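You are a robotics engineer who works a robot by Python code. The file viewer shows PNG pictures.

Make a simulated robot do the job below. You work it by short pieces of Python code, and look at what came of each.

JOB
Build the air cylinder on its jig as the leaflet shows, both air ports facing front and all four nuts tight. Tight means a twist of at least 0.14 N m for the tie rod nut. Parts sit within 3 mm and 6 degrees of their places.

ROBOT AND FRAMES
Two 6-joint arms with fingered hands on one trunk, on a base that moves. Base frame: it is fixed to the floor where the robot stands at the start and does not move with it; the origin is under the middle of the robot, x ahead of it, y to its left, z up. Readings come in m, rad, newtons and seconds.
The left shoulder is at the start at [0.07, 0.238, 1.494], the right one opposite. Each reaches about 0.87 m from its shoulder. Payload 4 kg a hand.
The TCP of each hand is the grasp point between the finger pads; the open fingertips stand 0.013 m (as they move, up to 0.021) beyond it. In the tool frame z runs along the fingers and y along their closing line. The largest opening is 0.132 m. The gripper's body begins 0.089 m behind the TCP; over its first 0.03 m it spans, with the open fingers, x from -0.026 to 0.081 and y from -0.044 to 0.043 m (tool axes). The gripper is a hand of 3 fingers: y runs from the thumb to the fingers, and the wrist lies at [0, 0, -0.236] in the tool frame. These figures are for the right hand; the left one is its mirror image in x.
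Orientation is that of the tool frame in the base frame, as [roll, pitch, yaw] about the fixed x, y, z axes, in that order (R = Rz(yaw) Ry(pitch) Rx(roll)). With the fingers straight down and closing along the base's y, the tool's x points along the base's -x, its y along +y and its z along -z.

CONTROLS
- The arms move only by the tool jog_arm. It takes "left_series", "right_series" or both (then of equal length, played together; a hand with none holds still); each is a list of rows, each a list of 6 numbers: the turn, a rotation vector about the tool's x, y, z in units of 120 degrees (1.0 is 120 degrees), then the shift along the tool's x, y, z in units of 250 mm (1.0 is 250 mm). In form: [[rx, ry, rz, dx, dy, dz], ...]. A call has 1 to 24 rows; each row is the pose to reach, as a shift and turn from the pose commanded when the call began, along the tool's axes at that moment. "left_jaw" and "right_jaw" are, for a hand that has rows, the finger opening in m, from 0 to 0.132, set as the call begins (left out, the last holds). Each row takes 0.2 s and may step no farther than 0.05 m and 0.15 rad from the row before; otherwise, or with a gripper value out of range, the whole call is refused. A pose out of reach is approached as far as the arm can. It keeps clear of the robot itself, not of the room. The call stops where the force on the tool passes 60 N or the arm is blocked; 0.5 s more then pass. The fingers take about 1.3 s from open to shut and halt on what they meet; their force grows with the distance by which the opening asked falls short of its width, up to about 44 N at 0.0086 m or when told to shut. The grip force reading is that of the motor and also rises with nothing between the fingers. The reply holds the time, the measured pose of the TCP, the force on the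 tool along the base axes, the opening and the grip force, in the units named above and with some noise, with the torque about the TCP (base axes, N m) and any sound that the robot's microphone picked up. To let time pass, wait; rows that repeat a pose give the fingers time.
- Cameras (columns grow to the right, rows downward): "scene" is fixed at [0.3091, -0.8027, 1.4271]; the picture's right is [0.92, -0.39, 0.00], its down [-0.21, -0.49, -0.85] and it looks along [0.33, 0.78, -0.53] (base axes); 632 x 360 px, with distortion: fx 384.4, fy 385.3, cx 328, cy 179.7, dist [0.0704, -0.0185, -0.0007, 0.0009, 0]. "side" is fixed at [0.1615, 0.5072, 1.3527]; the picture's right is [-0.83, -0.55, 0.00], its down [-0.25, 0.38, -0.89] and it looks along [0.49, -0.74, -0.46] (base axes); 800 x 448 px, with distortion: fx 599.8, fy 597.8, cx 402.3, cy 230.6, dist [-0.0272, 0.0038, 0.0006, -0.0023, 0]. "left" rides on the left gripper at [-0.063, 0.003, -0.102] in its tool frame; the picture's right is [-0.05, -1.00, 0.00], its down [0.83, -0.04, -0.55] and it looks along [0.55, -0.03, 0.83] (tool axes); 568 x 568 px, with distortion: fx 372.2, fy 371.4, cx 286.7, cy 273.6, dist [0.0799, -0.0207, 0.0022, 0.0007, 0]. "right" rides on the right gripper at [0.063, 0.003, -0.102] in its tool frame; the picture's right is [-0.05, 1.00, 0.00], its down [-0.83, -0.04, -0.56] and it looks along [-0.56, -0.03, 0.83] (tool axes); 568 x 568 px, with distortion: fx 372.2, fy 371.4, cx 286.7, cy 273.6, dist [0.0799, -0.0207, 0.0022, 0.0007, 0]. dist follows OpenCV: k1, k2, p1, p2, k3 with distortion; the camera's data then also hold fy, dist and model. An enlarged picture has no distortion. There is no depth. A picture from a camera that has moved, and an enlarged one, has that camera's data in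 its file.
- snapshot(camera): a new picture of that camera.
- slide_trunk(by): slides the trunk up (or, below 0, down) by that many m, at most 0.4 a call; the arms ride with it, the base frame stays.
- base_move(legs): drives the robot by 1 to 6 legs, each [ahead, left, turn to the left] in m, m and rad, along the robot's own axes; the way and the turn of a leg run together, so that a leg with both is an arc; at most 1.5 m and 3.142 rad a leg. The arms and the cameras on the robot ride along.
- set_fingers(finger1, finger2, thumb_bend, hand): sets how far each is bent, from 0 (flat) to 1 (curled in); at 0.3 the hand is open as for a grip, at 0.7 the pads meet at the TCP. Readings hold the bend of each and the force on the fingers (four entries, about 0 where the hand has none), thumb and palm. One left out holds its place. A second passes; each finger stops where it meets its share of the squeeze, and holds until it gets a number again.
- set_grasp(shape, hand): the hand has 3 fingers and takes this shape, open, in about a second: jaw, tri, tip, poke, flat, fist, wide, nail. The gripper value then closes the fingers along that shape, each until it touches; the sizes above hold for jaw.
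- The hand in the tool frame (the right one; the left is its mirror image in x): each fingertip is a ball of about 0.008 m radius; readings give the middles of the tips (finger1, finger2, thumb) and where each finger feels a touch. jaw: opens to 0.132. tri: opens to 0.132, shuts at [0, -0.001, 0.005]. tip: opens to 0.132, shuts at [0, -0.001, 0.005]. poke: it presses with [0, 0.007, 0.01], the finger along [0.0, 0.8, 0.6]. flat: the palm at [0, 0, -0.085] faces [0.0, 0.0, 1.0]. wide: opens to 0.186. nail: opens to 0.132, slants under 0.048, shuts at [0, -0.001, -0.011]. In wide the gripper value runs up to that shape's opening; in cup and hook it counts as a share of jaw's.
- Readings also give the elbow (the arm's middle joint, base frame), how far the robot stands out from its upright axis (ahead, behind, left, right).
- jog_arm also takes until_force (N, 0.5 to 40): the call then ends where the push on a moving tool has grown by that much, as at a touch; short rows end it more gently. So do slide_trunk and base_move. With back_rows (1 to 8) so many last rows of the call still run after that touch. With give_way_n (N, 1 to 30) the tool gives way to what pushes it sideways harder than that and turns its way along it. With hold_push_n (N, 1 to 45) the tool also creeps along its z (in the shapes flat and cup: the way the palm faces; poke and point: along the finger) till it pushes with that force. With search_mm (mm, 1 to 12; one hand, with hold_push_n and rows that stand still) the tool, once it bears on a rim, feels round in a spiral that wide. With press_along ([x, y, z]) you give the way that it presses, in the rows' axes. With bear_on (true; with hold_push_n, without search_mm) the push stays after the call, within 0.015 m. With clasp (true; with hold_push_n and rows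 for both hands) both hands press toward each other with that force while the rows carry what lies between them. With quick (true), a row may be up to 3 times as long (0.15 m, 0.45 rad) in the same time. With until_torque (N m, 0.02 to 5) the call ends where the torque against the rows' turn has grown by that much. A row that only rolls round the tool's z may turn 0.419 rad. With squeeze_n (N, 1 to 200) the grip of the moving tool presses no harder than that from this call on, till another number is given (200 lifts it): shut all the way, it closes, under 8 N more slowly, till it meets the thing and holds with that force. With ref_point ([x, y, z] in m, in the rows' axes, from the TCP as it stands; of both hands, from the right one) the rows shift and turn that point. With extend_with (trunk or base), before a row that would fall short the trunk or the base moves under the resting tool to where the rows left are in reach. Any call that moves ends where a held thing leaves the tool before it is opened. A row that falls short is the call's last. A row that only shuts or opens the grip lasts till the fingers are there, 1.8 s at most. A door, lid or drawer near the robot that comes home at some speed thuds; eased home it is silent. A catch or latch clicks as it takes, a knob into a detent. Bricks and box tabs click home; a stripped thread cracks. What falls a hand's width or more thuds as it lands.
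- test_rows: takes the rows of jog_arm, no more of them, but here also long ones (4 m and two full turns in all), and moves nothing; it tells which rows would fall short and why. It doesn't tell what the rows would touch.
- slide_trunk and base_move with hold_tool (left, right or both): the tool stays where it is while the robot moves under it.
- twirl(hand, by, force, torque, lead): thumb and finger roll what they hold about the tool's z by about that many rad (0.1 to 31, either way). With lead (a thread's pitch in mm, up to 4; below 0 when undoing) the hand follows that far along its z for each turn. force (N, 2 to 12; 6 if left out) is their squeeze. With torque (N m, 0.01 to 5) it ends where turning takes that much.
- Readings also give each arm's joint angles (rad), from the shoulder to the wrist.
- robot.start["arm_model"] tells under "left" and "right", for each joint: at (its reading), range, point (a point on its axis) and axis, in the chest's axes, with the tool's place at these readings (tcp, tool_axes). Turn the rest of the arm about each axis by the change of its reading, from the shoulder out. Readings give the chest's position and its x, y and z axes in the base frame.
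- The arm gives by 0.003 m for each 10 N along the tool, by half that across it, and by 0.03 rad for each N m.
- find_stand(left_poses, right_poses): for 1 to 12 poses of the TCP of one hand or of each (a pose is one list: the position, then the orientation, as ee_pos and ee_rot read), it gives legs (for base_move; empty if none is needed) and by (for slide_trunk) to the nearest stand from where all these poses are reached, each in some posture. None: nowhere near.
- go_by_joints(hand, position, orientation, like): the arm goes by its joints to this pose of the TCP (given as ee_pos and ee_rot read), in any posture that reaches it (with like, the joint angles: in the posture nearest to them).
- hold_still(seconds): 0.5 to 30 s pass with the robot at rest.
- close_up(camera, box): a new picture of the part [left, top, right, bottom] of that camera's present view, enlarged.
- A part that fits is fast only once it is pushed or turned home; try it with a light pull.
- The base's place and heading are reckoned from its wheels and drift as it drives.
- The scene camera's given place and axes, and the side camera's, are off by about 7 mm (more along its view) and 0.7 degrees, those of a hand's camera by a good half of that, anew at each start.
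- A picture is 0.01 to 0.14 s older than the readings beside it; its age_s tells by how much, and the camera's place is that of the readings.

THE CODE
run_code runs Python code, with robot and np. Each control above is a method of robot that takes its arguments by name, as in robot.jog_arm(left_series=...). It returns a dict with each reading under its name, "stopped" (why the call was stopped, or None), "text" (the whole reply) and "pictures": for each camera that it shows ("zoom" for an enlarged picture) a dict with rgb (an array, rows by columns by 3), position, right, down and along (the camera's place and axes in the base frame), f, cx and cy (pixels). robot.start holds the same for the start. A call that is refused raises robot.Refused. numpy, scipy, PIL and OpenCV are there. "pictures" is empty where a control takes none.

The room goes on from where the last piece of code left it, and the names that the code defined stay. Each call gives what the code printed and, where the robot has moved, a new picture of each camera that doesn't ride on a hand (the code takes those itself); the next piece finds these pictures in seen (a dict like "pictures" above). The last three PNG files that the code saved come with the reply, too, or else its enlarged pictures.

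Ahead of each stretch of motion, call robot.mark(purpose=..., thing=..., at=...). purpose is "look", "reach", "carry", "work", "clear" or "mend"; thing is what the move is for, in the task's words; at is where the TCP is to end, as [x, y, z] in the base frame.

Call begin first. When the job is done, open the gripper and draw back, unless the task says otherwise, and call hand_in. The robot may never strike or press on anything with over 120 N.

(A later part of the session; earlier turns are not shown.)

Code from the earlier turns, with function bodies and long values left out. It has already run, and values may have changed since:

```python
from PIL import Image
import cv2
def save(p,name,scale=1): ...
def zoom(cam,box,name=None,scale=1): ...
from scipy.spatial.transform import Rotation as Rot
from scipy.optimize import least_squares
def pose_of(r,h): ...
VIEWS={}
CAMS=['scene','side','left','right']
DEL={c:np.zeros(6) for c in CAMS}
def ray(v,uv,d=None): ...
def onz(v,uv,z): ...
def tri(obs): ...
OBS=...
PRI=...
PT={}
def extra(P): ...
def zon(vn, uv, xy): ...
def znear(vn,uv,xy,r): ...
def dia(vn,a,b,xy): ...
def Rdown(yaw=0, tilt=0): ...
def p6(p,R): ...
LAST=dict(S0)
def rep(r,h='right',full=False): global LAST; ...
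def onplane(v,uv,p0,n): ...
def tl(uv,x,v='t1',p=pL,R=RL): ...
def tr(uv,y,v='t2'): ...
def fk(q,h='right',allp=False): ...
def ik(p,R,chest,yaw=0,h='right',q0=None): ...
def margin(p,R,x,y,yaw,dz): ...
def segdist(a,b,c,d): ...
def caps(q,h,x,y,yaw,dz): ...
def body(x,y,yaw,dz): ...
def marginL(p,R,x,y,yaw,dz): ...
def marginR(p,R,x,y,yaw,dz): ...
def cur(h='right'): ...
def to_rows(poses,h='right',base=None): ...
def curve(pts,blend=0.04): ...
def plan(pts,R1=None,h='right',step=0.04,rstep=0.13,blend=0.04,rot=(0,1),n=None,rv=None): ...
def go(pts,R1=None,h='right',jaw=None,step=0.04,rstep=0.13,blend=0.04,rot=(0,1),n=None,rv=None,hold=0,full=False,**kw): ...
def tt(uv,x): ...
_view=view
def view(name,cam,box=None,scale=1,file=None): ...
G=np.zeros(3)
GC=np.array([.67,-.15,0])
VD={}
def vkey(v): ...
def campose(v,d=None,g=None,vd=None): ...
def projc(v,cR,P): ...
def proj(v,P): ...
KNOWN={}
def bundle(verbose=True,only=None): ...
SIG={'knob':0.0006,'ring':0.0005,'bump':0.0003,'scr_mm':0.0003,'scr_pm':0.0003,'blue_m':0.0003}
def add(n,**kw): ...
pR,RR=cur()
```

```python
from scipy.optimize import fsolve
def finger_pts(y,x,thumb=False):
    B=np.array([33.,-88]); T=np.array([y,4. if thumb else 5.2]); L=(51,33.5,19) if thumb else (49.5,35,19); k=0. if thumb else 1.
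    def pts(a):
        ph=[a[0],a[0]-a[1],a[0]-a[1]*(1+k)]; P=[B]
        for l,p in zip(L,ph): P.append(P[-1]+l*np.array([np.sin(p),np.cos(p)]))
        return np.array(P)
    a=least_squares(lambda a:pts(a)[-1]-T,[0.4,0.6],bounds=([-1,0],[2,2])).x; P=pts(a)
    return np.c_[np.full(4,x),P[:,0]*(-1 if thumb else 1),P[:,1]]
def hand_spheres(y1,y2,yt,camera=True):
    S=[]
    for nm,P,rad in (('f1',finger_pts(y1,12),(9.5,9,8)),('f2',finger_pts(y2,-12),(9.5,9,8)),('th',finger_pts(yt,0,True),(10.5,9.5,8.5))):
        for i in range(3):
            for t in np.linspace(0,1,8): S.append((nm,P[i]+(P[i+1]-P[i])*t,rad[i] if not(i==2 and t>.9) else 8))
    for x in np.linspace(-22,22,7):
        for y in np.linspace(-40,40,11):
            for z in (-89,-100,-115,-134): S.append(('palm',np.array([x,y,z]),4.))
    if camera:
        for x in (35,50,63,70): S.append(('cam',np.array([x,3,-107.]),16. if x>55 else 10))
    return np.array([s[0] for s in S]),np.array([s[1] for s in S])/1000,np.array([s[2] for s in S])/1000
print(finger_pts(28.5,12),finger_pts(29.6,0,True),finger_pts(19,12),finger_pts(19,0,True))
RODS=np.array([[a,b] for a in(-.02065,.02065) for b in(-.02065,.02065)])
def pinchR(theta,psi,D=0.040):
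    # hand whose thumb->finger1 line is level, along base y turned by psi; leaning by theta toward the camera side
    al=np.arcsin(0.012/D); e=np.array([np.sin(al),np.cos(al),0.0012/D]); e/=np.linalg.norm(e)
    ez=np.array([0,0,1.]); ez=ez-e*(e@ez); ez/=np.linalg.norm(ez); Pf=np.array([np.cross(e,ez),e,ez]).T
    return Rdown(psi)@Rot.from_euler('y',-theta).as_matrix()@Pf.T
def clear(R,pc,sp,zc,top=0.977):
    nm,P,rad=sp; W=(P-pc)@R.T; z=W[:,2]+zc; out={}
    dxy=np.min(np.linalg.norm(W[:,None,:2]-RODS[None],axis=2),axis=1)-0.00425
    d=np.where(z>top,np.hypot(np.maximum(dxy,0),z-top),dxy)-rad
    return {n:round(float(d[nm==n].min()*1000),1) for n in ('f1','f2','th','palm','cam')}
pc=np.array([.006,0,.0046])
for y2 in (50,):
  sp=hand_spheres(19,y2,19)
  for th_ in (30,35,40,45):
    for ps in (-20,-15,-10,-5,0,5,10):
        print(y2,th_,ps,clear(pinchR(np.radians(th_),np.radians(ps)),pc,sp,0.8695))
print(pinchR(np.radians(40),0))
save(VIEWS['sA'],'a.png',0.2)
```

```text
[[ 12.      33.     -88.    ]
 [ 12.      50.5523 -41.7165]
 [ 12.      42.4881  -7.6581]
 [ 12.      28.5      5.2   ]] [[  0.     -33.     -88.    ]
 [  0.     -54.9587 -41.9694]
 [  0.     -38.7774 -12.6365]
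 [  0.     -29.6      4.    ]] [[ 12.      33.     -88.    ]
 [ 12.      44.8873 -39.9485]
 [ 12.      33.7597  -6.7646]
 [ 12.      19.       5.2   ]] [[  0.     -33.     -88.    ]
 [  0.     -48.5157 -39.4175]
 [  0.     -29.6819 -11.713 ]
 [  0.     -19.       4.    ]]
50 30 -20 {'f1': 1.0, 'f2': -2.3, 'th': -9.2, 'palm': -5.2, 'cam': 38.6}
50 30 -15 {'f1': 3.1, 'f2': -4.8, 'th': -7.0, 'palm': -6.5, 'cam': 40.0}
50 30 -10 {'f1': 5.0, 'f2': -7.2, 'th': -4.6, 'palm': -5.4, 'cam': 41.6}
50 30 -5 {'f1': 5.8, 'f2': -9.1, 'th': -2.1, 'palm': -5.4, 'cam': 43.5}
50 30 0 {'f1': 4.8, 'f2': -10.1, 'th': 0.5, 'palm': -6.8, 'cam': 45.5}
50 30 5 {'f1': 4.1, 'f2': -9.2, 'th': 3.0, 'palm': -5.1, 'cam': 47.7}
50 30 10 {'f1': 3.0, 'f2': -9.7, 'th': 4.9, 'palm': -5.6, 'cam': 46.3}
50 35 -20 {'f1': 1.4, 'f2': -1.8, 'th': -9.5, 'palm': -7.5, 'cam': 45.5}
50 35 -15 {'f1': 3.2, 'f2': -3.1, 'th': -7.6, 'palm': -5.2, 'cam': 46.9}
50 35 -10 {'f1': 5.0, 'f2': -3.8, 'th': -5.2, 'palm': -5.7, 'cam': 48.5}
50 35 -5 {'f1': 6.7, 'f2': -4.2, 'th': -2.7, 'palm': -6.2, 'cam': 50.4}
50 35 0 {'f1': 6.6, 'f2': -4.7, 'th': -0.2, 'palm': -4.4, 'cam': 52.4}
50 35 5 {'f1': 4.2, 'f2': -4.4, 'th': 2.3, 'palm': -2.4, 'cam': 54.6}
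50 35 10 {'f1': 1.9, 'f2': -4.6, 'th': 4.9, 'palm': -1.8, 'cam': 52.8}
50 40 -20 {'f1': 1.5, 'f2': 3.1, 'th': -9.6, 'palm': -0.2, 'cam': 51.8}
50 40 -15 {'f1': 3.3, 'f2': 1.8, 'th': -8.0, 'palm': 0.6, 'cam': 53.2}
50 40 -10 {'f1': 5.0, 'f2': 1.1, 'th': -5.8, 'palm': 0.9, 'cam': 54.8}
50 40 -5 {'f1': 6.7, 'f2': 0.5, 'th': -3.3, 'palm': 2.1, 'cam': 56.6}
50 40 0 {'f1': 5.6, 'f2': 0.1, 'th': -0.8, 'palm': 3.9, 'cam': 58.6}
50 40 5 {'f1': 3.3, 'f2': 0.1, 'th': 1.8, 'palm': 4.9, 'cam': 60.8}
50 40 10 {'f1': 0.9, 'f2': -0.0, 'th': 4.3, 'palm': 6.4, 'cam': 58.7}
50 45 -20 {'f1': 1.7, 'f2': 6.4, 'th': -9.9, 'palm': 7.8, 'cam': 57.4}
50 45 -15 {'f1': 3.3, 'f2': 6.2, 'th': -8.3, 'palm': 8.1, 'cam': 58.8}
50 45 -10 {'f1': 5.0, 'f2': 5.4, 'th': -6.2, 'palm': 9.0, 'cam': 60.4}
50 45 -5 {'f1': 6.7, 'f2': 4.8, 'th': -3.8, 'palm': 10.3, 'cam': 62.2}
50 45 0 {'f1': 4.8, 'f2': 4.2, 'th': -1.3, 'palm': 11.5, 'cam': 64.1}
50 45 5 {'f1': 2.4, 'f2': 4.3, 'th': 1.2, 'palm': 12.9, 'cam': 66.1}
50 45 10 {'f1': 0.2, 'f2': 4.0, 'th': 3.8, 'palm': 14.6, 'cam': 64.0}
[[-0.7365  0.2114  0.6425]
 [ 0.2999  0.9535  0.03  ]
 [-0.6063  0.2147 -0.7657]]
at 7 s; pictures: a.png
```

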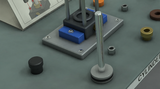

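```python
res=[]
for yc in (0,4,8,11):
  for y2 in (55,74):
    spc=hand_spheres(19+yc,y2,19-yc); spo=hand_spheres(22+yc,y2,22-yc); pc=np.array([.006,yc/1000,.0046])
    for th_ in (38,41,44,47,50):
      for ps in (-4,-2,0,2,4,6,8,10):
        R=pinchR(np.radians(th_),np.radians(ps)); a=clear(R,pc,spc,0.869); b=clear(R,pc,spo,0.869)
        low=((spc[1]-pc)@R.T)[:,2]-spc[2]
        res.append((min(min(a.values()),min(b.values())),yc,y2,th_,ps,a,b,round(low.min()*1000,1)))
res.sort(key=lambda a:-a[0])
for a in res[:14]: print(a)
save(VIEWS['sA'],'a.png',0.2)
```

```text
(1.9, 0, 55, 44, 6, {'f1': 2.1, 'f2': 3.8, 'th': 1.9, 'palm': 11.6, 'cam': 64.7}, {'f1': 4.4, 'f2': 3.8, 'th': 3.5, 'palm': 11.6, 'cam': 64.7}, np.float64(-8.0))
(1.9, 0, 74, 44, 6, {'f1': 2.1, 'f2': 3.7, 'th': 1.9, 'palm': 11.6, 'cam': 64.7}, {'f1': 4.4, 'f2': 3.7, 'th': 3.5, 'palm': 11.6, 'cam': 64.7}, np.float64(-8.0))
(1.6, 0, 55, 47, 6, {'f1': 1.7, 'f2': 6.1, 'th': 1.6, 'palm': 16.4, 'cam': 67.6}, {'f1': 4.0, 'f2': 6.1, 'th': 3.3, 'palm': 16.4, 'cam': 67.6}, np.float64(-8.0))
(1.6, 0, 74, 47, 6, {'f1': 1.7, 'f2': 5.9, 'th': 1.6, 'palm': 16.4, 'cam': 67.6}, {'f1': 4.0, 'f2': 5.9, 'th': 3.3, 'palm': 16.4, 'cam': 67.6}, np.float64(-8.0))
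(1.3, 0, 55, 50, 6, {'f1': 1.3, 'f2': 8.4, 'th': 1.3, 'palm': 21.1, 'cam': 70.3}, {'f1': 3.7, 'f2': 8.4, 'th': 3.1, 'palm': 21.1, 'cam': 70.3}, np.float64(-8.0))
(1.3, 0, 74, 50, 6, {'f1': 1.3, 'f2': 8.3, 'th': 1.3, 'palm': 21.1, 'cam': 70.3}, {'f1': 3.7, 'f2': 8.3, 'th': 3.1, 'palm': 21.1, 'cam': 70.3}, np.float64(-8.0))
(1.3, 4, 55, 44, 6, {'f1': 1.4, 'f2': 1.3, 'th': 2.2, 'palm': 11.9, 'cam': 64.2}, {'f1': 3.6, 'f2': 1.3, 'th': 4.0, 'palm': 11.9, 'cam': 64.2}, np.float64(-8.0))
(1.2, 0, 55, 41, 6, {'f1': 2.6, 'f2': 1.2, 'th': 2.2, 'palm': 6.7, 'cam': 61.5}, {'f1': 4.9, 'f2': 1.2, 'th': 3.8, 'palm': 6.7, 'cam': 61.5}, np.float64(-8.0))
(1.2, 0, 55, 41, 8, {'f1': 1.7, 'f2': 1.2, 'th': 3.2, 'palm': 7.3, 'cam': 60.6}, {'f1': 4.0, 'f2': 1.2, 'th': 4.8, 'palm': 7.3, 'cam': 60.6}, np.float64(-8.0))
(1.2, 0, 55, 44, 8, {'f1': 1.2, 'f2': 4.0, 'th': 2.9, 'palm': 12.3, 'cam': 63.8}, {'f1': 3.6, 'f2': 4.0, 'th': 4.5, 'palm': 12.3, 'cam': 63.8}, np.float64(-8.0))
(1.2, 0, 74, 44, 8, {'f1': 1.2, 'f2': 3.8, 'th': 2.9, 'palm': 12.3, 'cam': 63.8}, {'f1': 3.6, 'f2': 3.8, 'th': 4.5, 'palm': 12.3, 'cam': 63.8}, np.float64(-8.0))
(1.2, 4, 55, 44, 4, {'f1': 2.3, 'f2': 1.4, 'th': 1.2, 'palm': 11.2, 'cam': 65.1}, {'f1': 4.5, 'f2': 1.4, 'th': 3.0, 'palm': 11.2, 'cam': 65.1}, np.float64(-8.0))
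(1.2, 4, 74, 44, 4, {'f1': 2.3, 'f2': 1.3, 'th': 1.2, 'palm': 11.2, 'cam': 65.1}, {'f1': 4.5, 'f2': 1.3, 'th': 3.0, 'palm': 11.2, 'cam': 65.1}, np.float64(-8.0))
(1.1, 0, 55, 41, 4, {'f1': 3.6, 'f2': 1.4, 'th': 1.1, 'palm': 6.2, 'cam': 61.5}, {'f1': 5.9, 'f2': 1.4, 'th': 2.8, 'palm': 6.2, 'cam': 61.5}, np.float64(-8.0))
at 7 s; pictures: a.png
```

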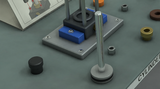

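```python
pR,RR=cur()
for n,t in zip(('tip1','tip2','tipT'),([.012,.0286,.0052],[-.012,.0284,.0052],[0,-.0296,.0039])): KNOWN[n]=(pR+RR@np.array(t),np.array([.0005,.0007,.0008]))
del OBS['tube']['r1b']
bundle()
for n in('tip1','tip2','tipT','dip1','pip1','dipT','pipT'): print(n,(RR.T@(PT[n]-pR))*1000)
def jig():
    T=np.array([PT[k] for k in('tr_pp','tr_mp','tr_mm','tr_pm')]); c=T.mean(0)
    a=np.mean([(np.arctan2(*(T[i]-c)[1::-1])-np.radians(45+90*i)+np.pi)%(2*np.pi)-np.pi for i in range(4)]); return c,a
J,JY=jig(); print(J,np.degrees(JY))
CH=np.array(LAST['chest position']); BYAW=LAST['robot x, y, heading'][2]
def chk(p,R,q0=None):
    q,e,el=ik(p,R,np.array(LAST['chest position']),BYAW,'right',LAST['right_joint angles'] if q0 is None else q0); return q.round(2),round(e,4),el.round(2)
RB=pinchR(np.radians(44),np.radians(6)+JY); PC=np.array([.006,-.0004,.0046])
for P in (PT['bump']+[0,0,-.002],PT['bump']+[0,0,.04],[.69,-.12,.99],[J[0],J[1],1.0],[J[0],J[1],.87]): print(P,chk(np.array(P)-RB@PC,RB))
sp=hand_spheres(23.5,55,23.5); W=(sp[1]-PC)@RB.T+PT['bump']+[0,0,-.002]
for n in('f1','f2','th','palm','cam'):
    m=sp[0]==n; print(n,W[m].min(0),W[m].max(0),'rod',(np.linalg.norm(W[m][:,None,:2]-np.array([PT['tr_mm'][:2],PT['tr_pm'][:2]])[None],axis=2).min(1)-sp[2][m]).min(),'tube',(np.linalg.norm(W[m][:,:2]-PT['tube'][:2],axis=1)-sp[2][m]-.023).min(),'spring',(np.linalg.norm(W[m][:,:2]-PT['spring'][:2],axis=1)-sp[2][m]-.011).min())
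save(VIEWS['sA'],'a.png',0.2)
```

```text
scene [-1.5742 -2.1428 11.0416] [ 0.0086 -0.4033 -0.2686]
side [-2.7797  3.878   5.6937] [0.0469 0.1741 0.1136]
left [-1.2733  0.8504 -3.3803] [0.0032 0.1854 0.1482]
right [-2.2683  5.9582 -3.3647] [ 0.2395 -0.0923 -0.1248]
G [ 0.0012 -0.001   0.0016]
VD [[-0.0, -0.0, -0.1, -0.1, 0.1, -0.0], [0.0, 0.0, 0.1, 0.1, -0.0, 0.0], [0.0, 0.0, 0.0, -0.1, -0.0, -0.0]]
scr_mp [0.6356 0.0105 0.8338] sA:0.07 cA:0.04 lA:0.07
scr_mm [ 0.641  -0.1114  0.8338] sA:0.27 sC:0.20 cA:0.27 cB:0.14 rB:0.06
scr_pm [ 0.7228 -0.1085  0.8338] sA:0.16 cA:0.29 cB:0.21 rB:0.33 r1a:0.07
blue_p [ 0.6775 -0.0108  0.8509] sA:0.00 lA:0.00
blue_m [ 0.6811 -0.0872  0.8508] cA:0.08 cB:0.49 rB:0.25 r1a:0.12
nutA [ 0.5936 -0.0281  0.832 ] sA:0.13 cA:0.03 cB:0.11 lA:0.06
nutB [ 0.6628 -0.1664  0.832 ] sA:0.04 sC:0.08 cB:0.15 rB:0.06 r1a:0.13
nutC [ 0.7514 -0.3433  0.8318] cC:0.12 rA:0.17 r1b:0.05 r1d:0.12
nutD [ 0.6353 -0.4173  0.832 ] sB:0.09 cC:0.09 rA:0.09
bush [ 0.5639 -0.1041  0.8402] sA:0.10 sC:0.10 cA:0.21 cB:0.04 rB:0.12 lA:0.02
rodtop [0.5672 0.0346 0.9548] sA:0.17 sC:0.07 cA:0.13 lA:0.04
knob [0.6752 0.0857 0.8424] sA:0.62 cA:0.56 lA:0.18
ring [ 0.5882 -0.1843  0.8293] sC:0.29 cB:0.09 rB:0.21
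bump [ 0.7255 -0.1537  0.8314] sC:0.10 cA:0.08 cB:0.18 rB:0.07 r1a:0.18
cap_c [ 0.6089 -0.3451  0.8449] sB:0.03 cC:0.07 rA:0.08
cap_1 [ 0.6042 -0.3164  0.845 ] sB:0.06 cC:0.11 rA:0.10
cap_2 [ 0.6375 -0.3406  0.845 ] sB:0.02 cC:0.07 rA:0.06
cap_3 [ 0.6134 -0.3738  0.845 ] sB:0.02 cC:0.06 rA:0.07
cap_4 [ 0.5802 -0.3496  0.8451] sB:0.07 cC:0.08 rA:0.05
hold [ 0.7136 -0.3935  0.8248] sB:0.11 cC:0.07 rA:0.08 r1b:0.05
tube [ 0.7144 -0.2583  0.9045] sB:0.06 sD:0.09 cB:0.06
spring [ 0.6411 -0.2481  0.8627] sB:0.01 cB:0.01
tr_pp [ 0.6993 -0.0274  0.9796] sD:0.03 cA:0.05
tr_mp [ 0.6582 -0.0292  0.9797] sD:0.04 cA:0.08
tr_mm [ 0.66   -0.0701  0.9798] sD:0.08 cA:0.16
tr_pm [ 0.7013 -0.0687  0.9795] sD:0.15 cA:0.07
dip1 [ 0.707  -0.1508  1.0159] r1c:0.13 h1s:0.01 h1c:0.16
dipT [ 0.7079 -0.231   1.0209] r1d:0.10 h1s:0.22 h1c:0.35
pip1 [ 0.7069 -0.1417  1.049 ] h1s:0.16 h1c:0.16
pipT [ 0.7052 -0.2479  1.0496] h1s:0.04 h1c:0.04
tip1 [ 0.7134 -0.1662  0.9998] r1c:0.24 h1c:0.34
tip2 [ 0.7368 -0.1689  0.9993] r1c:0.19 h1c:0.22
tipT [ 0.718  -0.2242  1.0009] r1d:0.79 h1s:0.30
tip1 [11.6758 28.1093  5.0196]
tip2 [-11.8562  28.1904   5.5584]
tipT [  0.2766 -28.9046   4.0278]
dip1 [ 19.8397  42.6079 -11.1238]
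pip1 [ 20.8972  51.5868 -44.2453]
dipT [  9.5341 -36.916  -15.9642]
pipT [ 10.1591 -54.076  -44.6624]
[ 0.6797 -0.0489  0.9797] 2.4146635569148445
[ 0.7255 -0.1537  0.8294] (array([-0.5 ,  0.42,  0.  ,  1.38, -0.38, -0.23, -0.22]), np.float64(0.0), array([ 0.35, -0.27,  1.22]))
[ 0.7255 -0.1537  0.8714] (array([-0.6 ,  0.5 ,  0.  ,  1.58, -0.29, -0.34, -0.23]), np.float64(0.0), array([ 0.34, -0.3 ,  1.24]))
[0.69, -0.12, 0.99] (array([-0.86,  0.72,  0.  ,  2.12, -0.3 , -0.71, -0.02]), np.float64(0.0), array([ 0.35, -0.37,  1.31]))
[np.float64(0.6796890934790488), np.float64(-0.04887127369513324), 1.0] (array([-0.72,  0.33,  0.  ,  2.18, -0.25, -0.82, -0.48]), np.float64(0.0), array([ 0.28, -0.28,  1.25]))
[np.float64(0.6796890934790488), np.float64(-0.04887127369513324), 0.87] (array([-0.56,  0.17,  0.  ,  1.68, -0.43, -0.46, -0.43]), np.float64(0.0), array([ 0.29, -0.22,  1.21]))
f1 [ 0.6597 -0.1322  0.8306] [ 0.7228 -0.1117  0.8997] rod 0.03436288477659913 tube 0.09831607242697021 spring 0.09683033908454607
f2 [ 0.6772 -0.1369  0.8535] [ 0.742  -0.0977  0.9155] rod 0.026947087023132754 tube 0.09444824825974552 spring 0.09636928516572642
th [ 0.6649 -0.2104  0.8285] [ 0.7282 -0.1774  0.8925] rod 0.10397607692738645 tube 0.01769704639024447 spring 0.03327382153490997
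palm [ 0.6171 -0.2159  0.8772] [ 0.6842 -0.1236  0.9567] rod 0.05005175863043837 tube 0.03244145329809011 spring 0.01820054016945969
cam [ 0.6028 -0.1594  0.8685] [ 0.6283 -0.1526  0.8914] rod 0.08264330730571211 tube 0.09812340960974517 spring 0.06860589435868752
at 7 s; pictures: a.png
```

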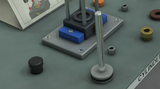

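```python
TZ=0.820
def world(skip=()):
    Wd={k:(PT[k][:2],.00425,PT[k][2]) for k in('tr_pp','tr_mp','tr_mm','tr_pm')}
    Wd.update(rear=(J[:2],.036,TZ+.045),tube=(PT['tube'][:2],.023,TZ+.085),spring=(PT['spring'][:2],.0112,TZ+.043),cap=(PT['cap_c'][:2],.043,TZ+.025),
      prod=(PT['rodtop'][:2],.006,TZ+.135),piston=(PT['rodtop'][:2],.02,TZ+.013),knob=(PT['knob'][:2],.013,TZ+.023),bush=(PT['bush'][:2],.0125,TZ+.02),ring=(PT['ring'][:2],.017,TZ+.009),bump=(PT['bump'][:2],.012,TZ+.012))
    for n in 'ABCD': Wd['nut'+n]=(PT['nut'+n][:2],.0075,TZ+.012)
    Rj=Rot.from_euler('z',JY).as_matrix()[:2,:2]
    for i,(a,b) in enumerate([(a,b) for a in(-.014,0,.014) for b in(-.038,.038)]): Wd['blue%d'%i]=(J[:2]+Rj@[a,b],.012,TZ+.031)
    for i,(a,b) in enumerate([(a,b) for a in np.linspace(-.039,.039,7) for b in(-.059,.059)]+[(a,b) for b in np.linspace(-.059,.059,9) for a in(-.039,.039)]): Wd['plate%d'%i]=(J[:2]+Rj@[a,b],.011,TZ+.014)
    Wd.update(EXTRA)
    return {k:w for k,w in Wd.items() if k not in GONE and k not in skip}
GONE=set();EXTRA={}
def full_hand(y1,y2,yt):
    nm,P,rad=hand_spheres(y1,y2,yt)
    ex=[('box',[-.036,0,-.125],.022),('wrist',[0,0,-.16],.042),('wrist',[0,0,-.2],.045),('wrist',[0,0,-.236],.062)]
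    return np.r_[nm,[e[0] for e in ex]],np.r_[P,[e[1] for e in ex]],np.r_[rad,[e[2] for e in ex]]
def coll(poses,sp,skip=(),top=4):
    nm,P,rad=sp; best={}; Wd=world(skip); prev=cur()
    for i,(p,R) in enumerate(poses):
      for s in (.33,.66,1):
        pp=prev[0]+(p-prev[0])*s; W=P@R.T+pp
        for k,(c,r_,zt) in Wd.items():
            dxy=np.linalg.norm(W[:,:2]-c,axis=1)-r_; d=np.where(W[:,2]>zt,np.hypot(np.maximum(dxy,0),W[:,2]-zt),dxy)-rad; j=d.argmin()
            kk=k.rstrip('0123456789')
            if kk not in best or d[j]*1000<best[kk][0]: best[kk]=(round(float(d[j]*1000),1),str(nm[j]),i)
        d=(W-[.79,0,TZ])@np.array([-.866,-.03,.5])-rad; d=np.where(W[:,1]<.03+rad,d,1); j=d.argmin()
        if 'leaflet' not in best or d[j]*1000<best['leaflet'][0]: best['leaflet']=(round(float(d[j]*1000),1),str(nm[j]),i)
      prev=(p,R)
    print('clearance',sorted(best.items(),key=lambda a:a[1][0])[:top])
    return min(b[0] for b in best.values())
print('leaflet top corner',tri({'s0':(143,127),'c0':(431,92)}) if view('c0','scene') else 0)
Pg=np.array([*PT['bump'][:2],TZ+.0095]); pre=Pg+[0,0,.025]-RB@PC
ps=plan([[.722,-.168,.95],pre],RB,blend=.08,rot=(0,.9))
c=coll(ps,full_hand(28.5,28.5,29.6)); t=robot.test_rows(right_series=to_rows(ps))['text']; print(len(ps),t)
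if c>5 and 'fall short' not in t:
    robot.mark(purpose='reach',thing='orange bumper',at=(Pg-RB@PC).tolist())
    rep(robot.jog_arm(right_series=to_rows(ps)))
    rep(robot.set_fingers(finger1=0.605,thumb_bend=0.605,finger2=0.42,hand='right'))
    print(cur()[0]-pre,Rot.from_matrix(cur()[1]@RB.T).as_rotvec())
def around(name,cam,P,half=0.04,file=None,scale=None):
    full={'scene':'c0','side':'s0'}
    v=VIEWS[full[cam]] if cam in full else view('_tmp','right')
    u=(proj(v,np.array(P,float))+.5)/v['scale']; H,W=v['rgb'].shape[:2]; h=half*v['f']/np.dot(np.array(P)-v['position'],v['along']); h=max(h,H/12); w=h*W/H
    x0=np.clip(u[0]-w,0,W-2*w); y0=np.clip(u[1]-h,0,H-2*h)
    return view(name,cam,[x0,y0,x0+2*w,y0+2*h],scale or {'scene':2,'side':1.5,'right':1.7}[cam],file)
around('b1s','side',Pg+[0,0,.02],file='a.png');around('b1c','scene',Pg+[0,0,.02],file='b.png');view('b1r','right',None,1.7,'c.png')
```

```text
leaflet top corner [0.9375 0.0135 1.0841]
clearance [('tube', (11.7, 'th', 6)), ('plate', (15.9, 'f1', 8)), ('blue', (18.7, 'f1', 8)), ('bump', (18.9, 'th', 8))]
9 every row is in reach
right fingertips at the last pose, as now bent (base frame): [[0.721, -0.126, 0.859], [0.739, -0.131, 0.874], [0.726, -0.184, 0.854]]
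stop: None | t 9.9 pos [0.7259, -0.1568, 0.8635] rot [2.827, 0.719, 2.875] F [0.7, -0.3, 0.2] T [0.0, -0.02, 0.01] open 0.0408 gf 0.1
   bend [0.58, 0.58, 0.58] ff [0.0, 0.1, 0.1, 0.0, 0.1, 0.1] tips [[0.0123, 0.0289, 0.0055], [-0.0119, 0.0282, 0.005], [-0.0007, -0.0296, 0.0037]] q [-0.567, 0.473, 0.0, 1.513, -0.335, -0.293, -0.206]
    right joints allow a turn about the tool's z of : [3.142, -2.793]
stop: None | t 11.2 pos [0.726, -0.1568, 0.8636] rot [2.83, 0.722, 2.876] F [0.4, 0.3, 0.5] T [0.01, 0.02, -0.01] open 0.0372 gf 0.0
   bend [0.6, 0.45, 0.59] ff [0.0, 0.0, 0.1, 0.0, 0.0, 0.0] tips [[0.0119, 0.0254, 0.0055], [-0.0114, 0.0495, 0.0062], [-0.0002, -0.0264, 0.0035]] q [-0.567, 0.473, 0.0, 1.513, -0.335, -0.293, -0.206]
    left_mean force : [-0.18, -0.08, 0.03]
    right_mean force : [-0.14, -0.06, -0.07]
[-0.0007 -0.0017  0.0018] [ 0.0008 -0.0067 -0.0016]
at 11 s; pictures: scene, side, a.png, b.png, c.png
```

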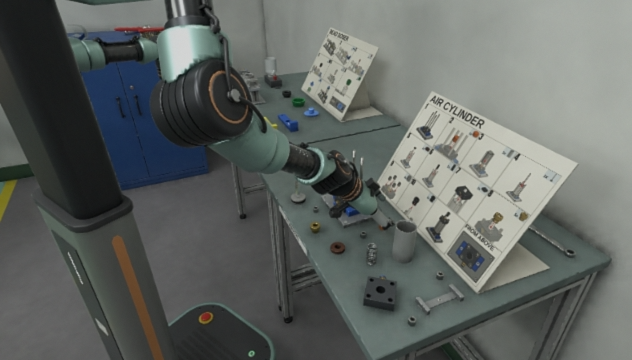

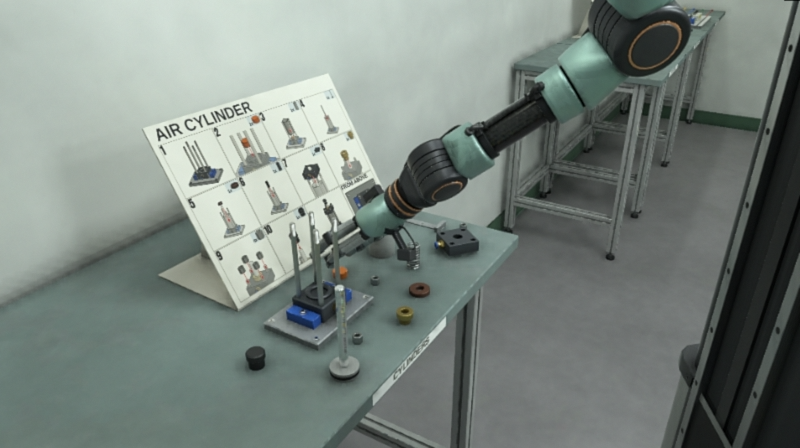

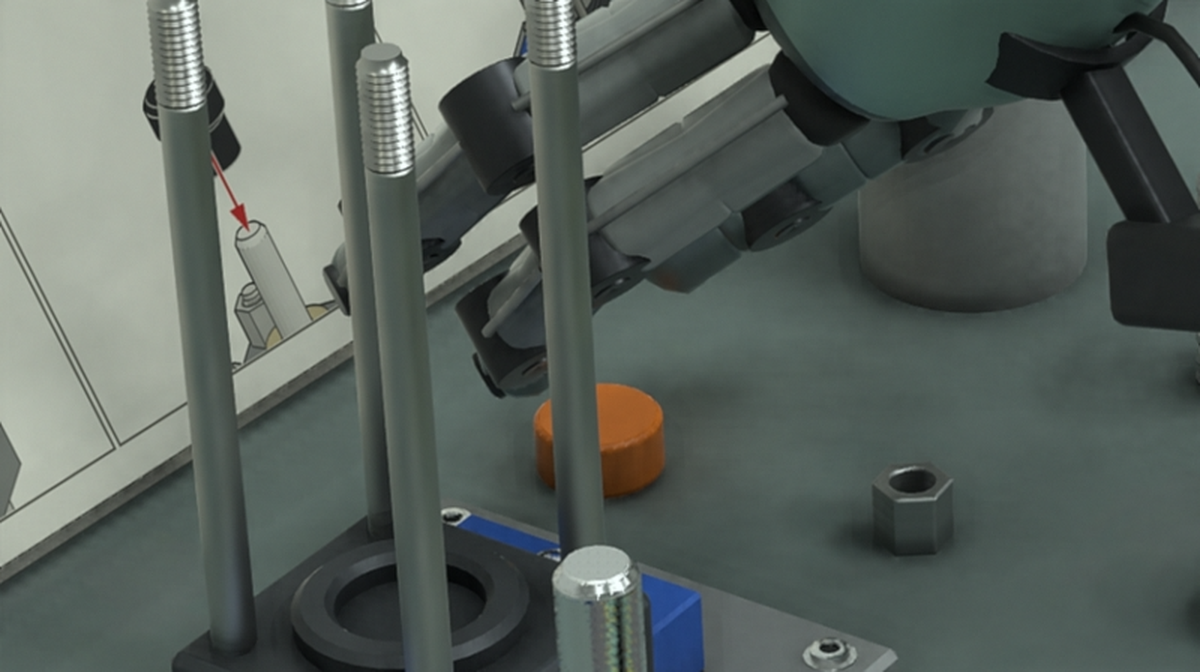

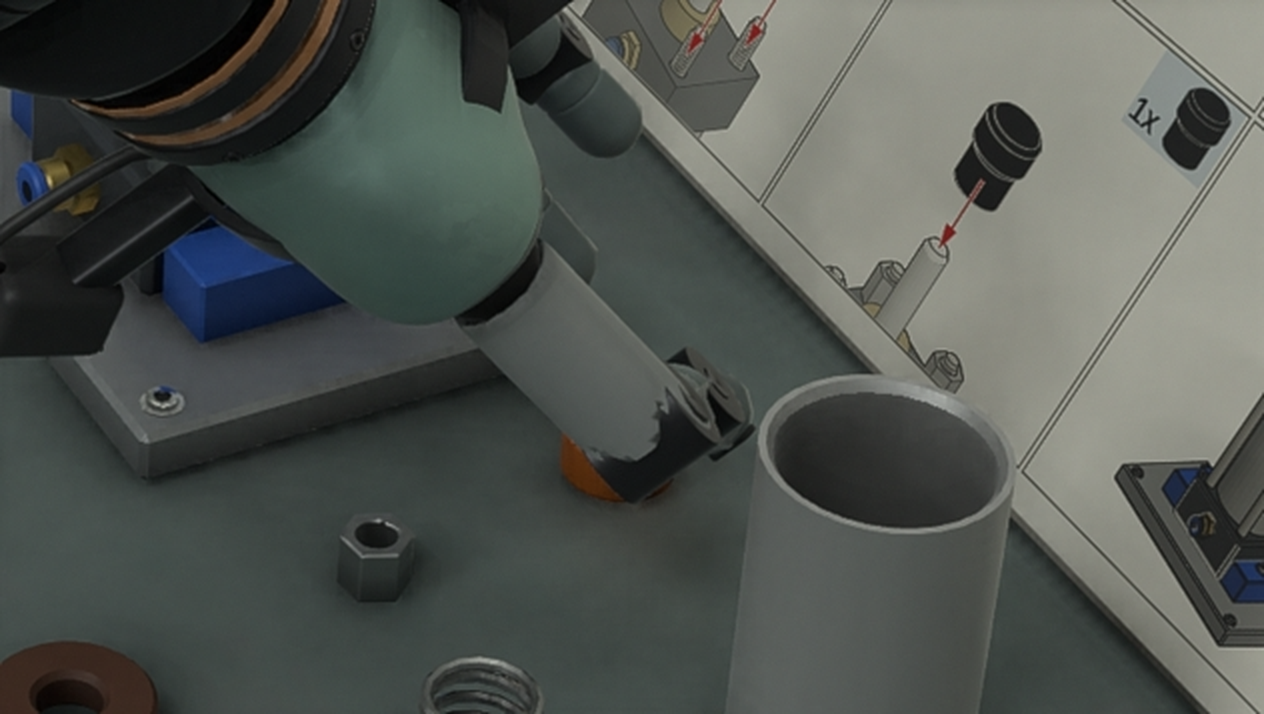

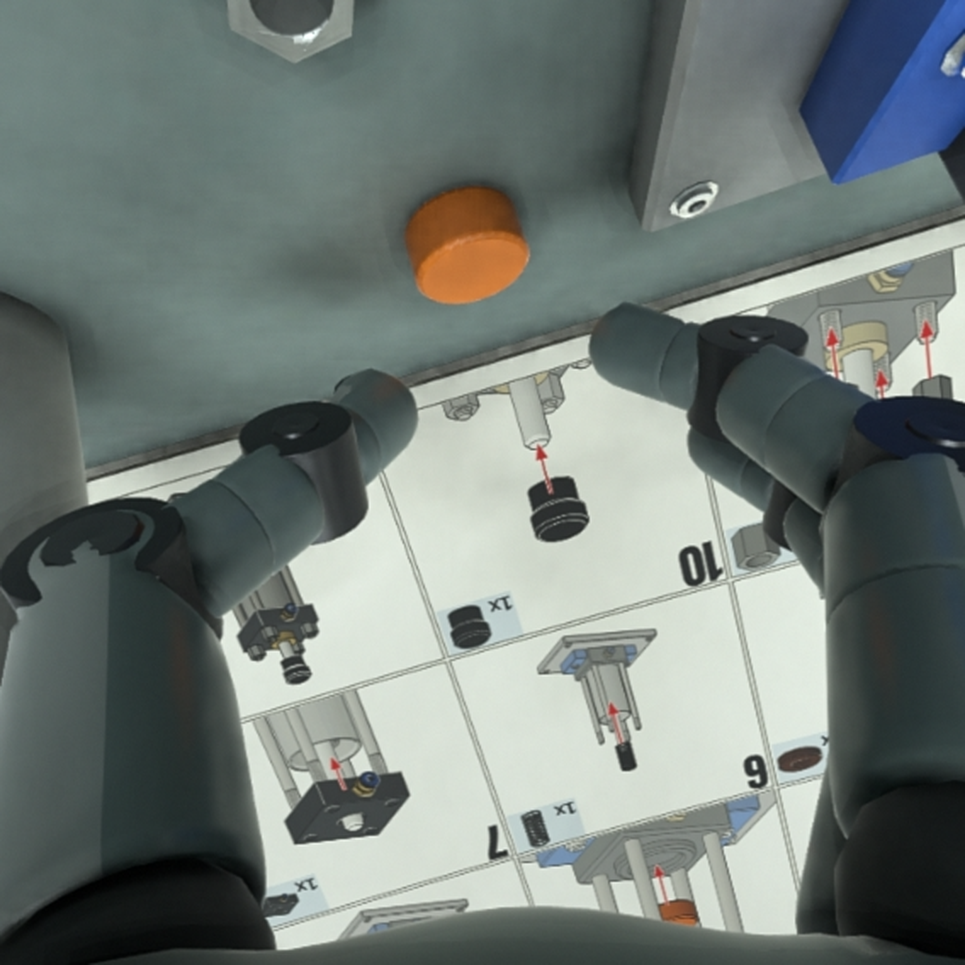

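```python
def show(v,pts,file,col=(255,0,0),lines=None):
    if isinstance(v,str): v=VIEWS[v]
    im=np.array(Image.fromarray(np.asarray(v['rgb']).astype('uint8')).resize((int(v['rgb'].shape[1]*v['scale']),int(v['rgb'].shape[0]*v['scale'])),Image.LANCZOS))
    for P in pts:
        u=proj(v,np.array(P,float)); cv2.drawMarker(im,(int(round(u[0])),int(round(u[1]))),col,cv2.MARKER_CROSS,14,1)
    for L in (lines or []):
        for u in proj(v,np.array(L)): cv2.circle(im,(int(round(u[0]*16)),int(round(u[1]*16))),16,(0,255,0),-1,cv2.LINE_AA,4)
    Image.fromarray(im).save(file)
def circ(c,r,z=None,n=36,R=np.eye(3)):
    t=np.linspace(0,2*np.pi,n,endpoint=False); c=np.array([c[0],c[1],c[2] if z is None else z]); return c+np.c_[r*np.cos(t),r*np.sin(t),0*t]@R.T
view('b1r1','right',[220,70,440,290],1.7)
show('b1r1',[PT['bump'],PT['scr_pm']],'a.png',lines=[circ(PT['bump'],.012),circ(PT['bump'],.012,TZ)])
view('b1r2','right',[110,0,230,120],1.7)
show('b1r2',[PT['nutB']],'b.png',lines=[circ(PT['nutB'],.0044)])
print(VIEWS['b1r']['position'],VIEWS['b1r1']['position'])
```

```text
[ 0.6102 -0.1545  0.8948] [ 0.6102 -0.1545  0.8948]
at 11 s; pictures: a.png, b.png
```

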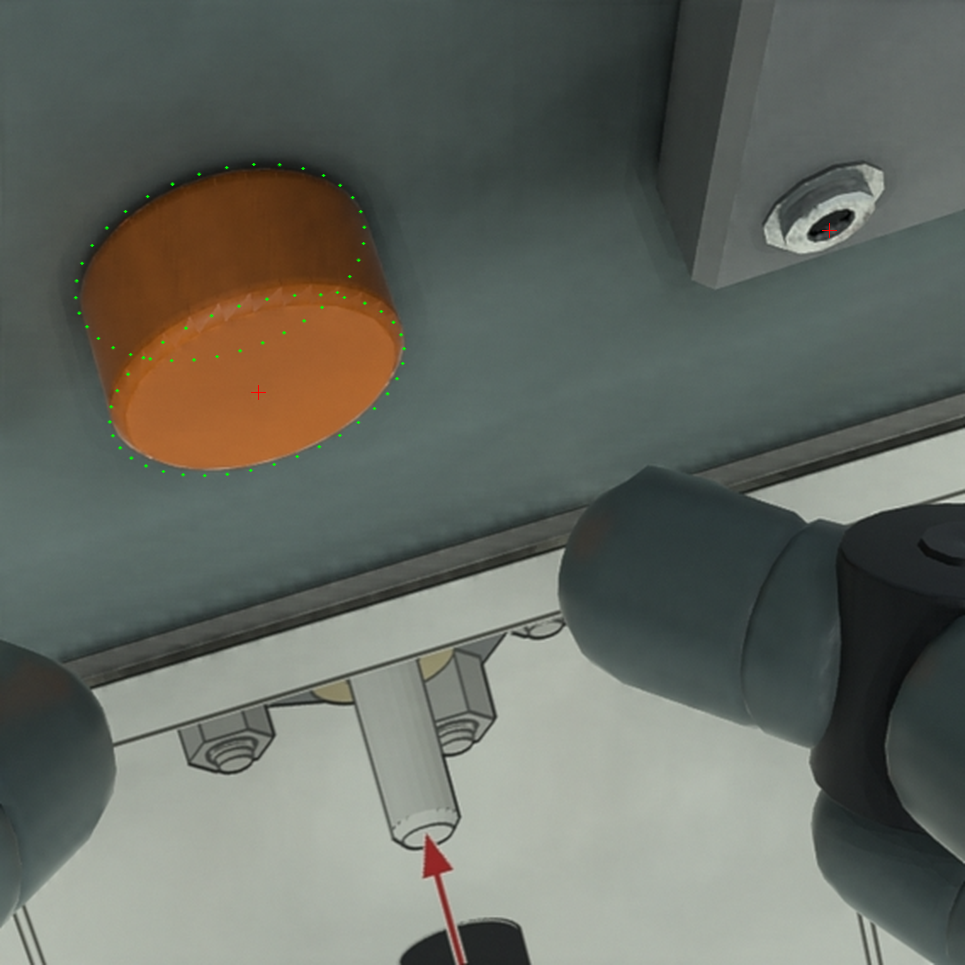

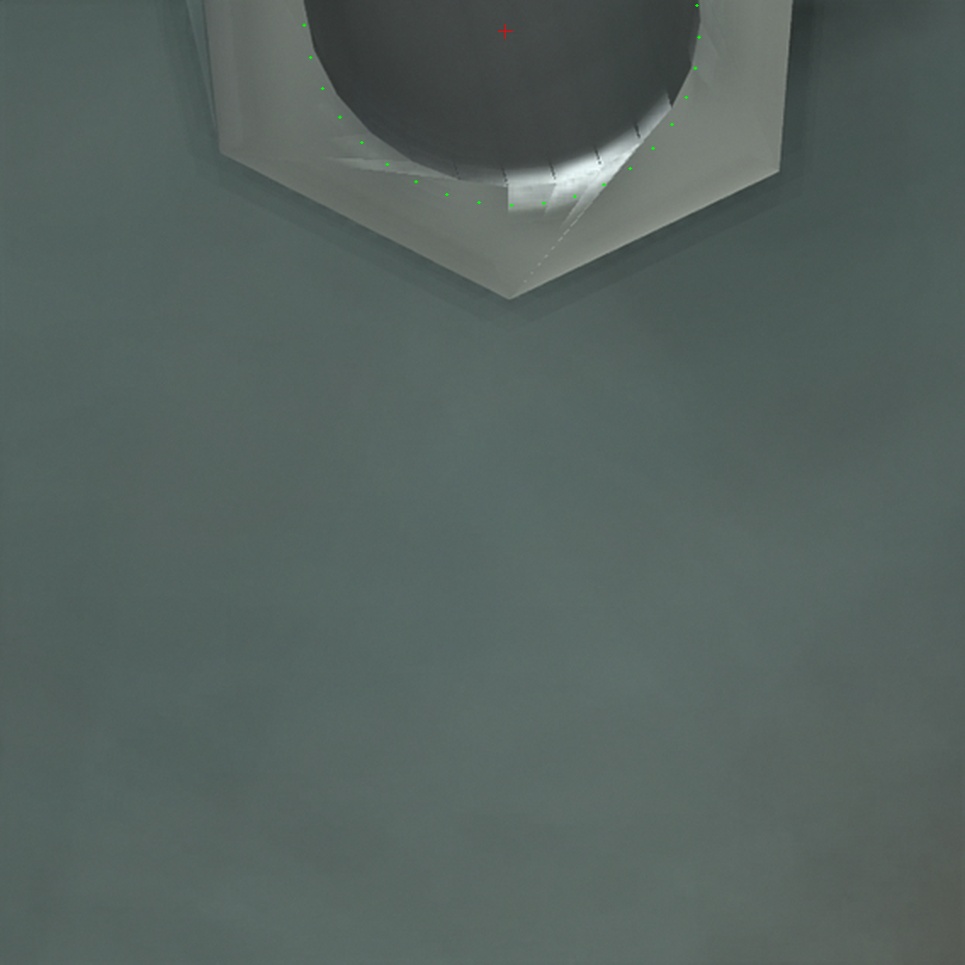

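```python
add('bump',b1r1=(261,390));add('scr_pm',b1r1=(831,224.5))
bundle(only=['bump','scr_pm','nutB','tr_mm','tip1','tipT']); J,JY=jig(); TZ=PT['nutB'][2]-.012; print(J,TZ)
def pinchpt(r=None):
    r=r or LAST; p,R=pose_of(r,'right'); t=np.array(r['right_fingertips']); W=t@R.T+p; return W
Pg=np.array([*PT['bump'][:2],TZ+.0098]); tgt=Pg-RB@PC
r=go([tgt],RB,step=.008,hold=1,until_force=2.5)
print(cur()[0]-tgt,Rot.from_matrix(cur()[1]@RB.T).as_rotvec()); W=pinchpt(); print(W-[*PT['bump'][:2],TZ])
around('b2s','side',Pg+[0,0,.01],.02,file='a.png');view('b2r','right',[170,130,430,390],1.7,'c.png')
```

```text
scene [-1.2064 -2.1176 10.2285] [ 0.0142 -0.4101 -0.2665]
side [-3.0613  3.9285  4.6881] [0.0461 0.1705 0.1172]
left [-1.727   0.6608 -3.8539] [0.0058 0.1822 0.1427]
right [-2.3788  6.004  -3.459 ] [ 0.2436 -0.0801 -0.1256]
G [ 0.0007 -0.001   0.0018]
VD [[-0.0, -0.0, -0.1, -0.2, 0.1, -0.0], [0.0, -0.1, 0.0, -0.0, -0.0, -0.1], [0.0, 0.1, 0.1, 0.2, -0.0, 0.1], [0.0, 0.0, 0.0, -0.1, -0.0, -0.0]]
scr_pm [ 0.7228 -0.1084  0.8335] sA:0.20 cA:0.31 cB:0.19 rB:0.30 r1a:0.08 b1r1:0.14
nutB [ 0.6627 -0.1664  0.8317] sA:0.04 sC:0.08 cB:0.15 rB:0.06 r1a:0.14
bump [ 0.7255 -0.1536  0.8312] sC:0.12 cA:0.10 cB:0.15 rB:0.07 r1a:0.19 b1r1:0.14
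tr_mm [ 0.6599 -0.07    0.9797] sD:0.08 cA:0.16
tip1 [ 0.7134 -0.1662  0.9998] r1c:0.24 h1c:0.32
tipT [ 0.718  -0.2242  1.0009] r1d:0.77 h1s:0.28
[ 0.6796 -0.0487  0.9796] 0.8197429001273043
stop: stopped in row 6 (right hand): the force on the tool changed by as much as was asked; the commanded pose now lies on the row's line, as far along as the tool got | t 13.1 pos [0.7253, -0.1545, 0.8408] rot [2.829, 0.713, 2.875] F [-0.4, -0.7, 1.6] T [-0.04, -0.04, 0.01] open 0.0361 gf 1.0
   bend [0.6, 0.42, 0.61] ff [0.1, 0.1, 0.0, 0.0, 1.9, 0.0] tips [[0.0119, 0.0254, 0.0055], [-0.0118, 0.0538, 0.0055], [-0.0002, -0.0257, 0.0047]] q [-0.513, 0.428, 0.0, 1.41, -0.356, -0.237, -0.229]
    right_touch : [None, None, [0.0047, -0.0283, 0.0154]]
    right joints allow a turn about the tool's z of : [3.142, -2.793]
    stopped in row 6 (right hand) : the force on the tool changed by as much as was asked; the commanded pose now lies on the row's line, as far along as the tool got
[-0.0014  0.0005  0.0039] [ 0.0039  0.0018 -0.002 ]
[[-0.0037  0.0269  0.0152]
 [ 0.0152  0.0497  0.0373]
 [ 0.0017 -0.0252  0.0118]]
at 13 s; pictures: scene, side, a.png, c.png
```

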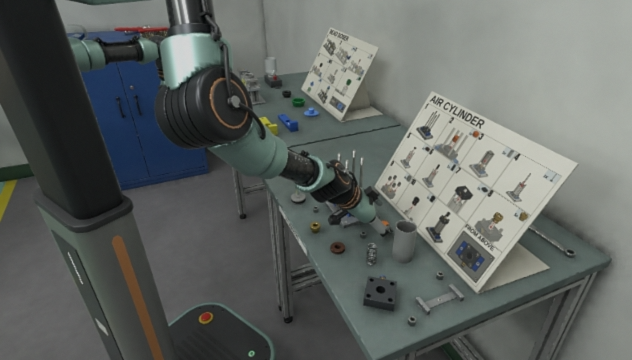

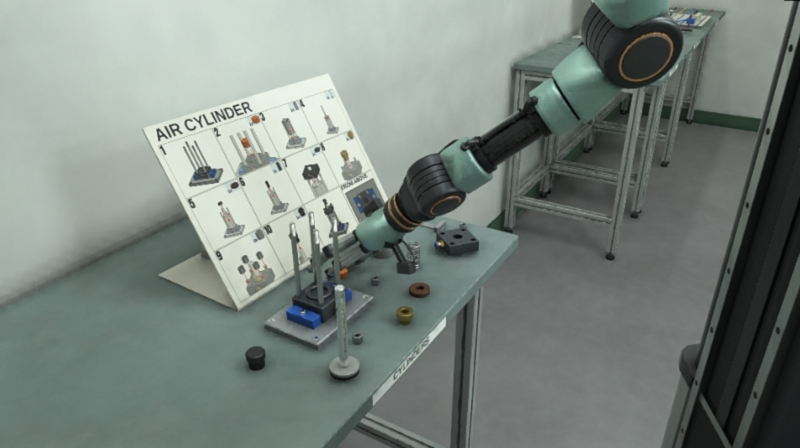

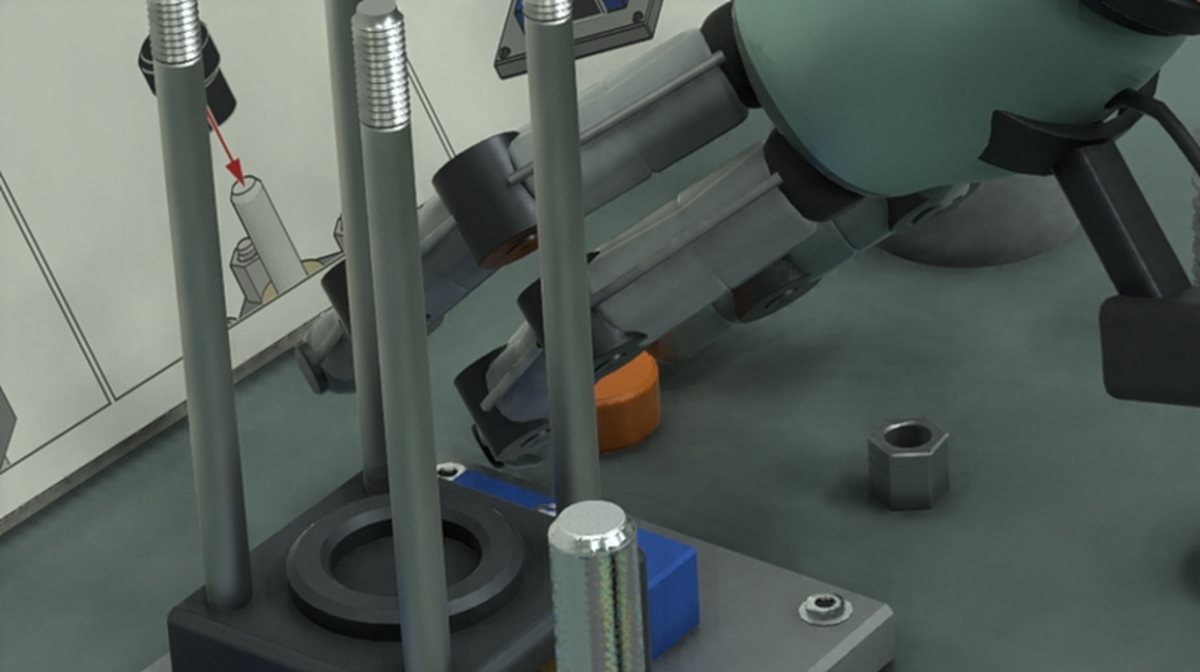

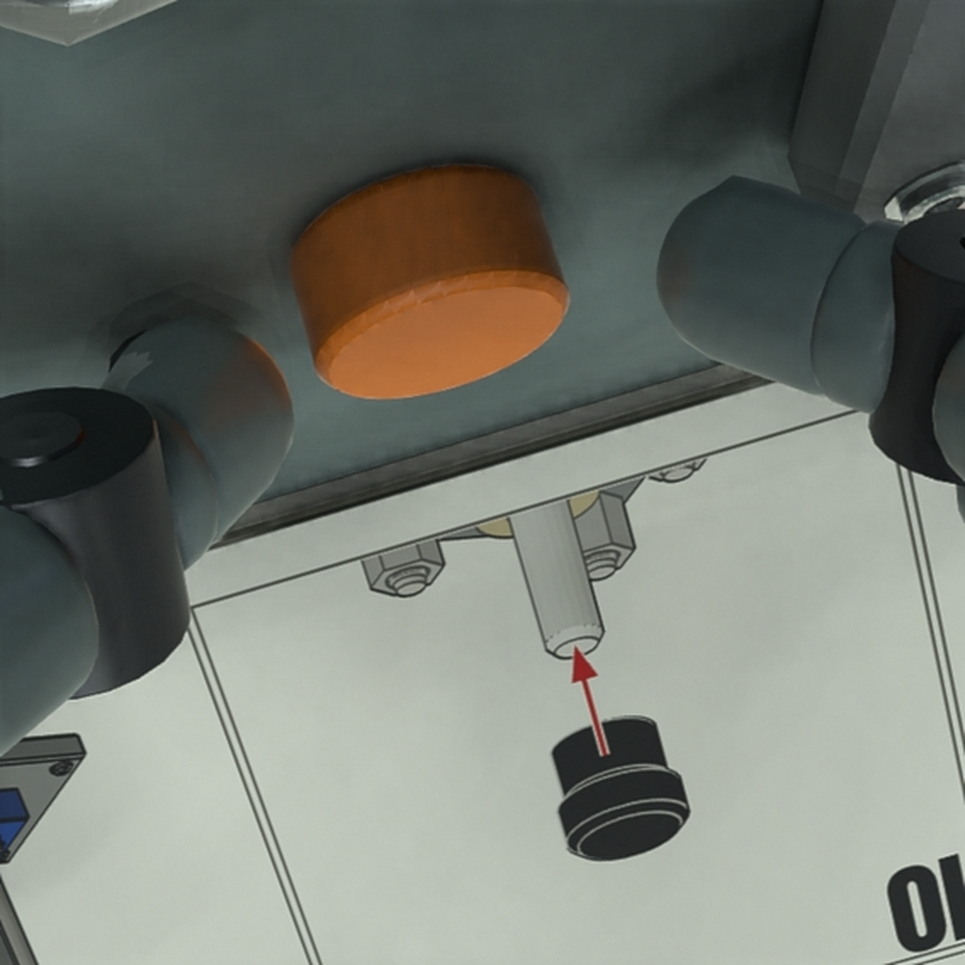

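```python
rep(robot.set_fingers(finger1=0.632,thumb_bend=0.636,hand='right')); print(pinchpt()-[*PT['bump'][:2],TZ])
W=pinchpt(); mid=(W[0]+W[2])/2; d=np.array([*PT['bump'][:2],TZ+.0105])-mid; print(d)
r=go([cur()[0]+d],RB,step=.002,hold=1,until_force=2.0)
print(pinchpt()-[*PT['bump'][:2],TZ])
view('b2r','right',[170,130,430,390],1.7,'c.png')
```

```text
stop: None | t 14.0 pos [0.7251, -0.1537, 0.8398] rot [2.827, 0.711, 2.875] F [-0.2, 0.4, 0.3] T [-0.01, -0.02, -0.01] open 0.0263 gf 0.1
   bend [0.63, 0.42, 0.63] ff [0.0, 0.0, 0.1, 0.1, 0.0, 0.0] tips [[0.0123, 0.0197, 0.0053], [-0.0118, 0.0538, 0.0055], [0.0002, -0.0202, 0.004]] q [-0.511, 0.428, 0.0, 1.407, -0.354, -0.234, -0.23]
    left_mean force : [-0.03, -0.04, 0.13]
    right_mean force : [0.13, 0.24, 0.33]
[[-0.0047  0.0222  0.0128]
 [ 0.015   0.0505  0.0364]
 [ 0.0011 -0.0191  0.0123]]
[ 0.0018 -0.0016 -0.0021]
stop: stopped in row 3 (right hand): the force on the tool changed by as much as was asked; the commanded pose now lies on the row's line, as far along as the tool got | t 15.5 pos [0.7274, -0.1557, 0.8411] rot [2.829, 0.721, 2.877] F [-0.3, 1.0, 2.5] T [0.0, -0.01, -0.02] open 0.0278 gf 1.3
   bend [0.63, 0.42, 0.63] ff [0.1, 0.0, 0.0, 0.0, 2.1, 0.0] tips [[0.0123, 0.0197, 0.0053], [-0.0118, 0.0538, 0.0055], [0.0004, -0.0219, 0.0049]] q [-0.504, 0.428, 0.0, 1.395, -0.387, -0.227, -0.201]
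    right_touch : [None, None, [0.0052, -0.0253, 0.015]]
    right joints allow a turn about the tool's z of : [3.142, -2.793]
    stopped in row 3 (right hand) : the force on the tool changed by as much as was asked; the commanded pose now lies on the row's line, as far along as the tool got
[[-0.0023  0.0202  0.014 ]
 [ 0.0171  0.0486  0.0376]
 [ 0.0038 -0.0226  0.0125]]
at 16 s; pictures: scene, side, c.png
```

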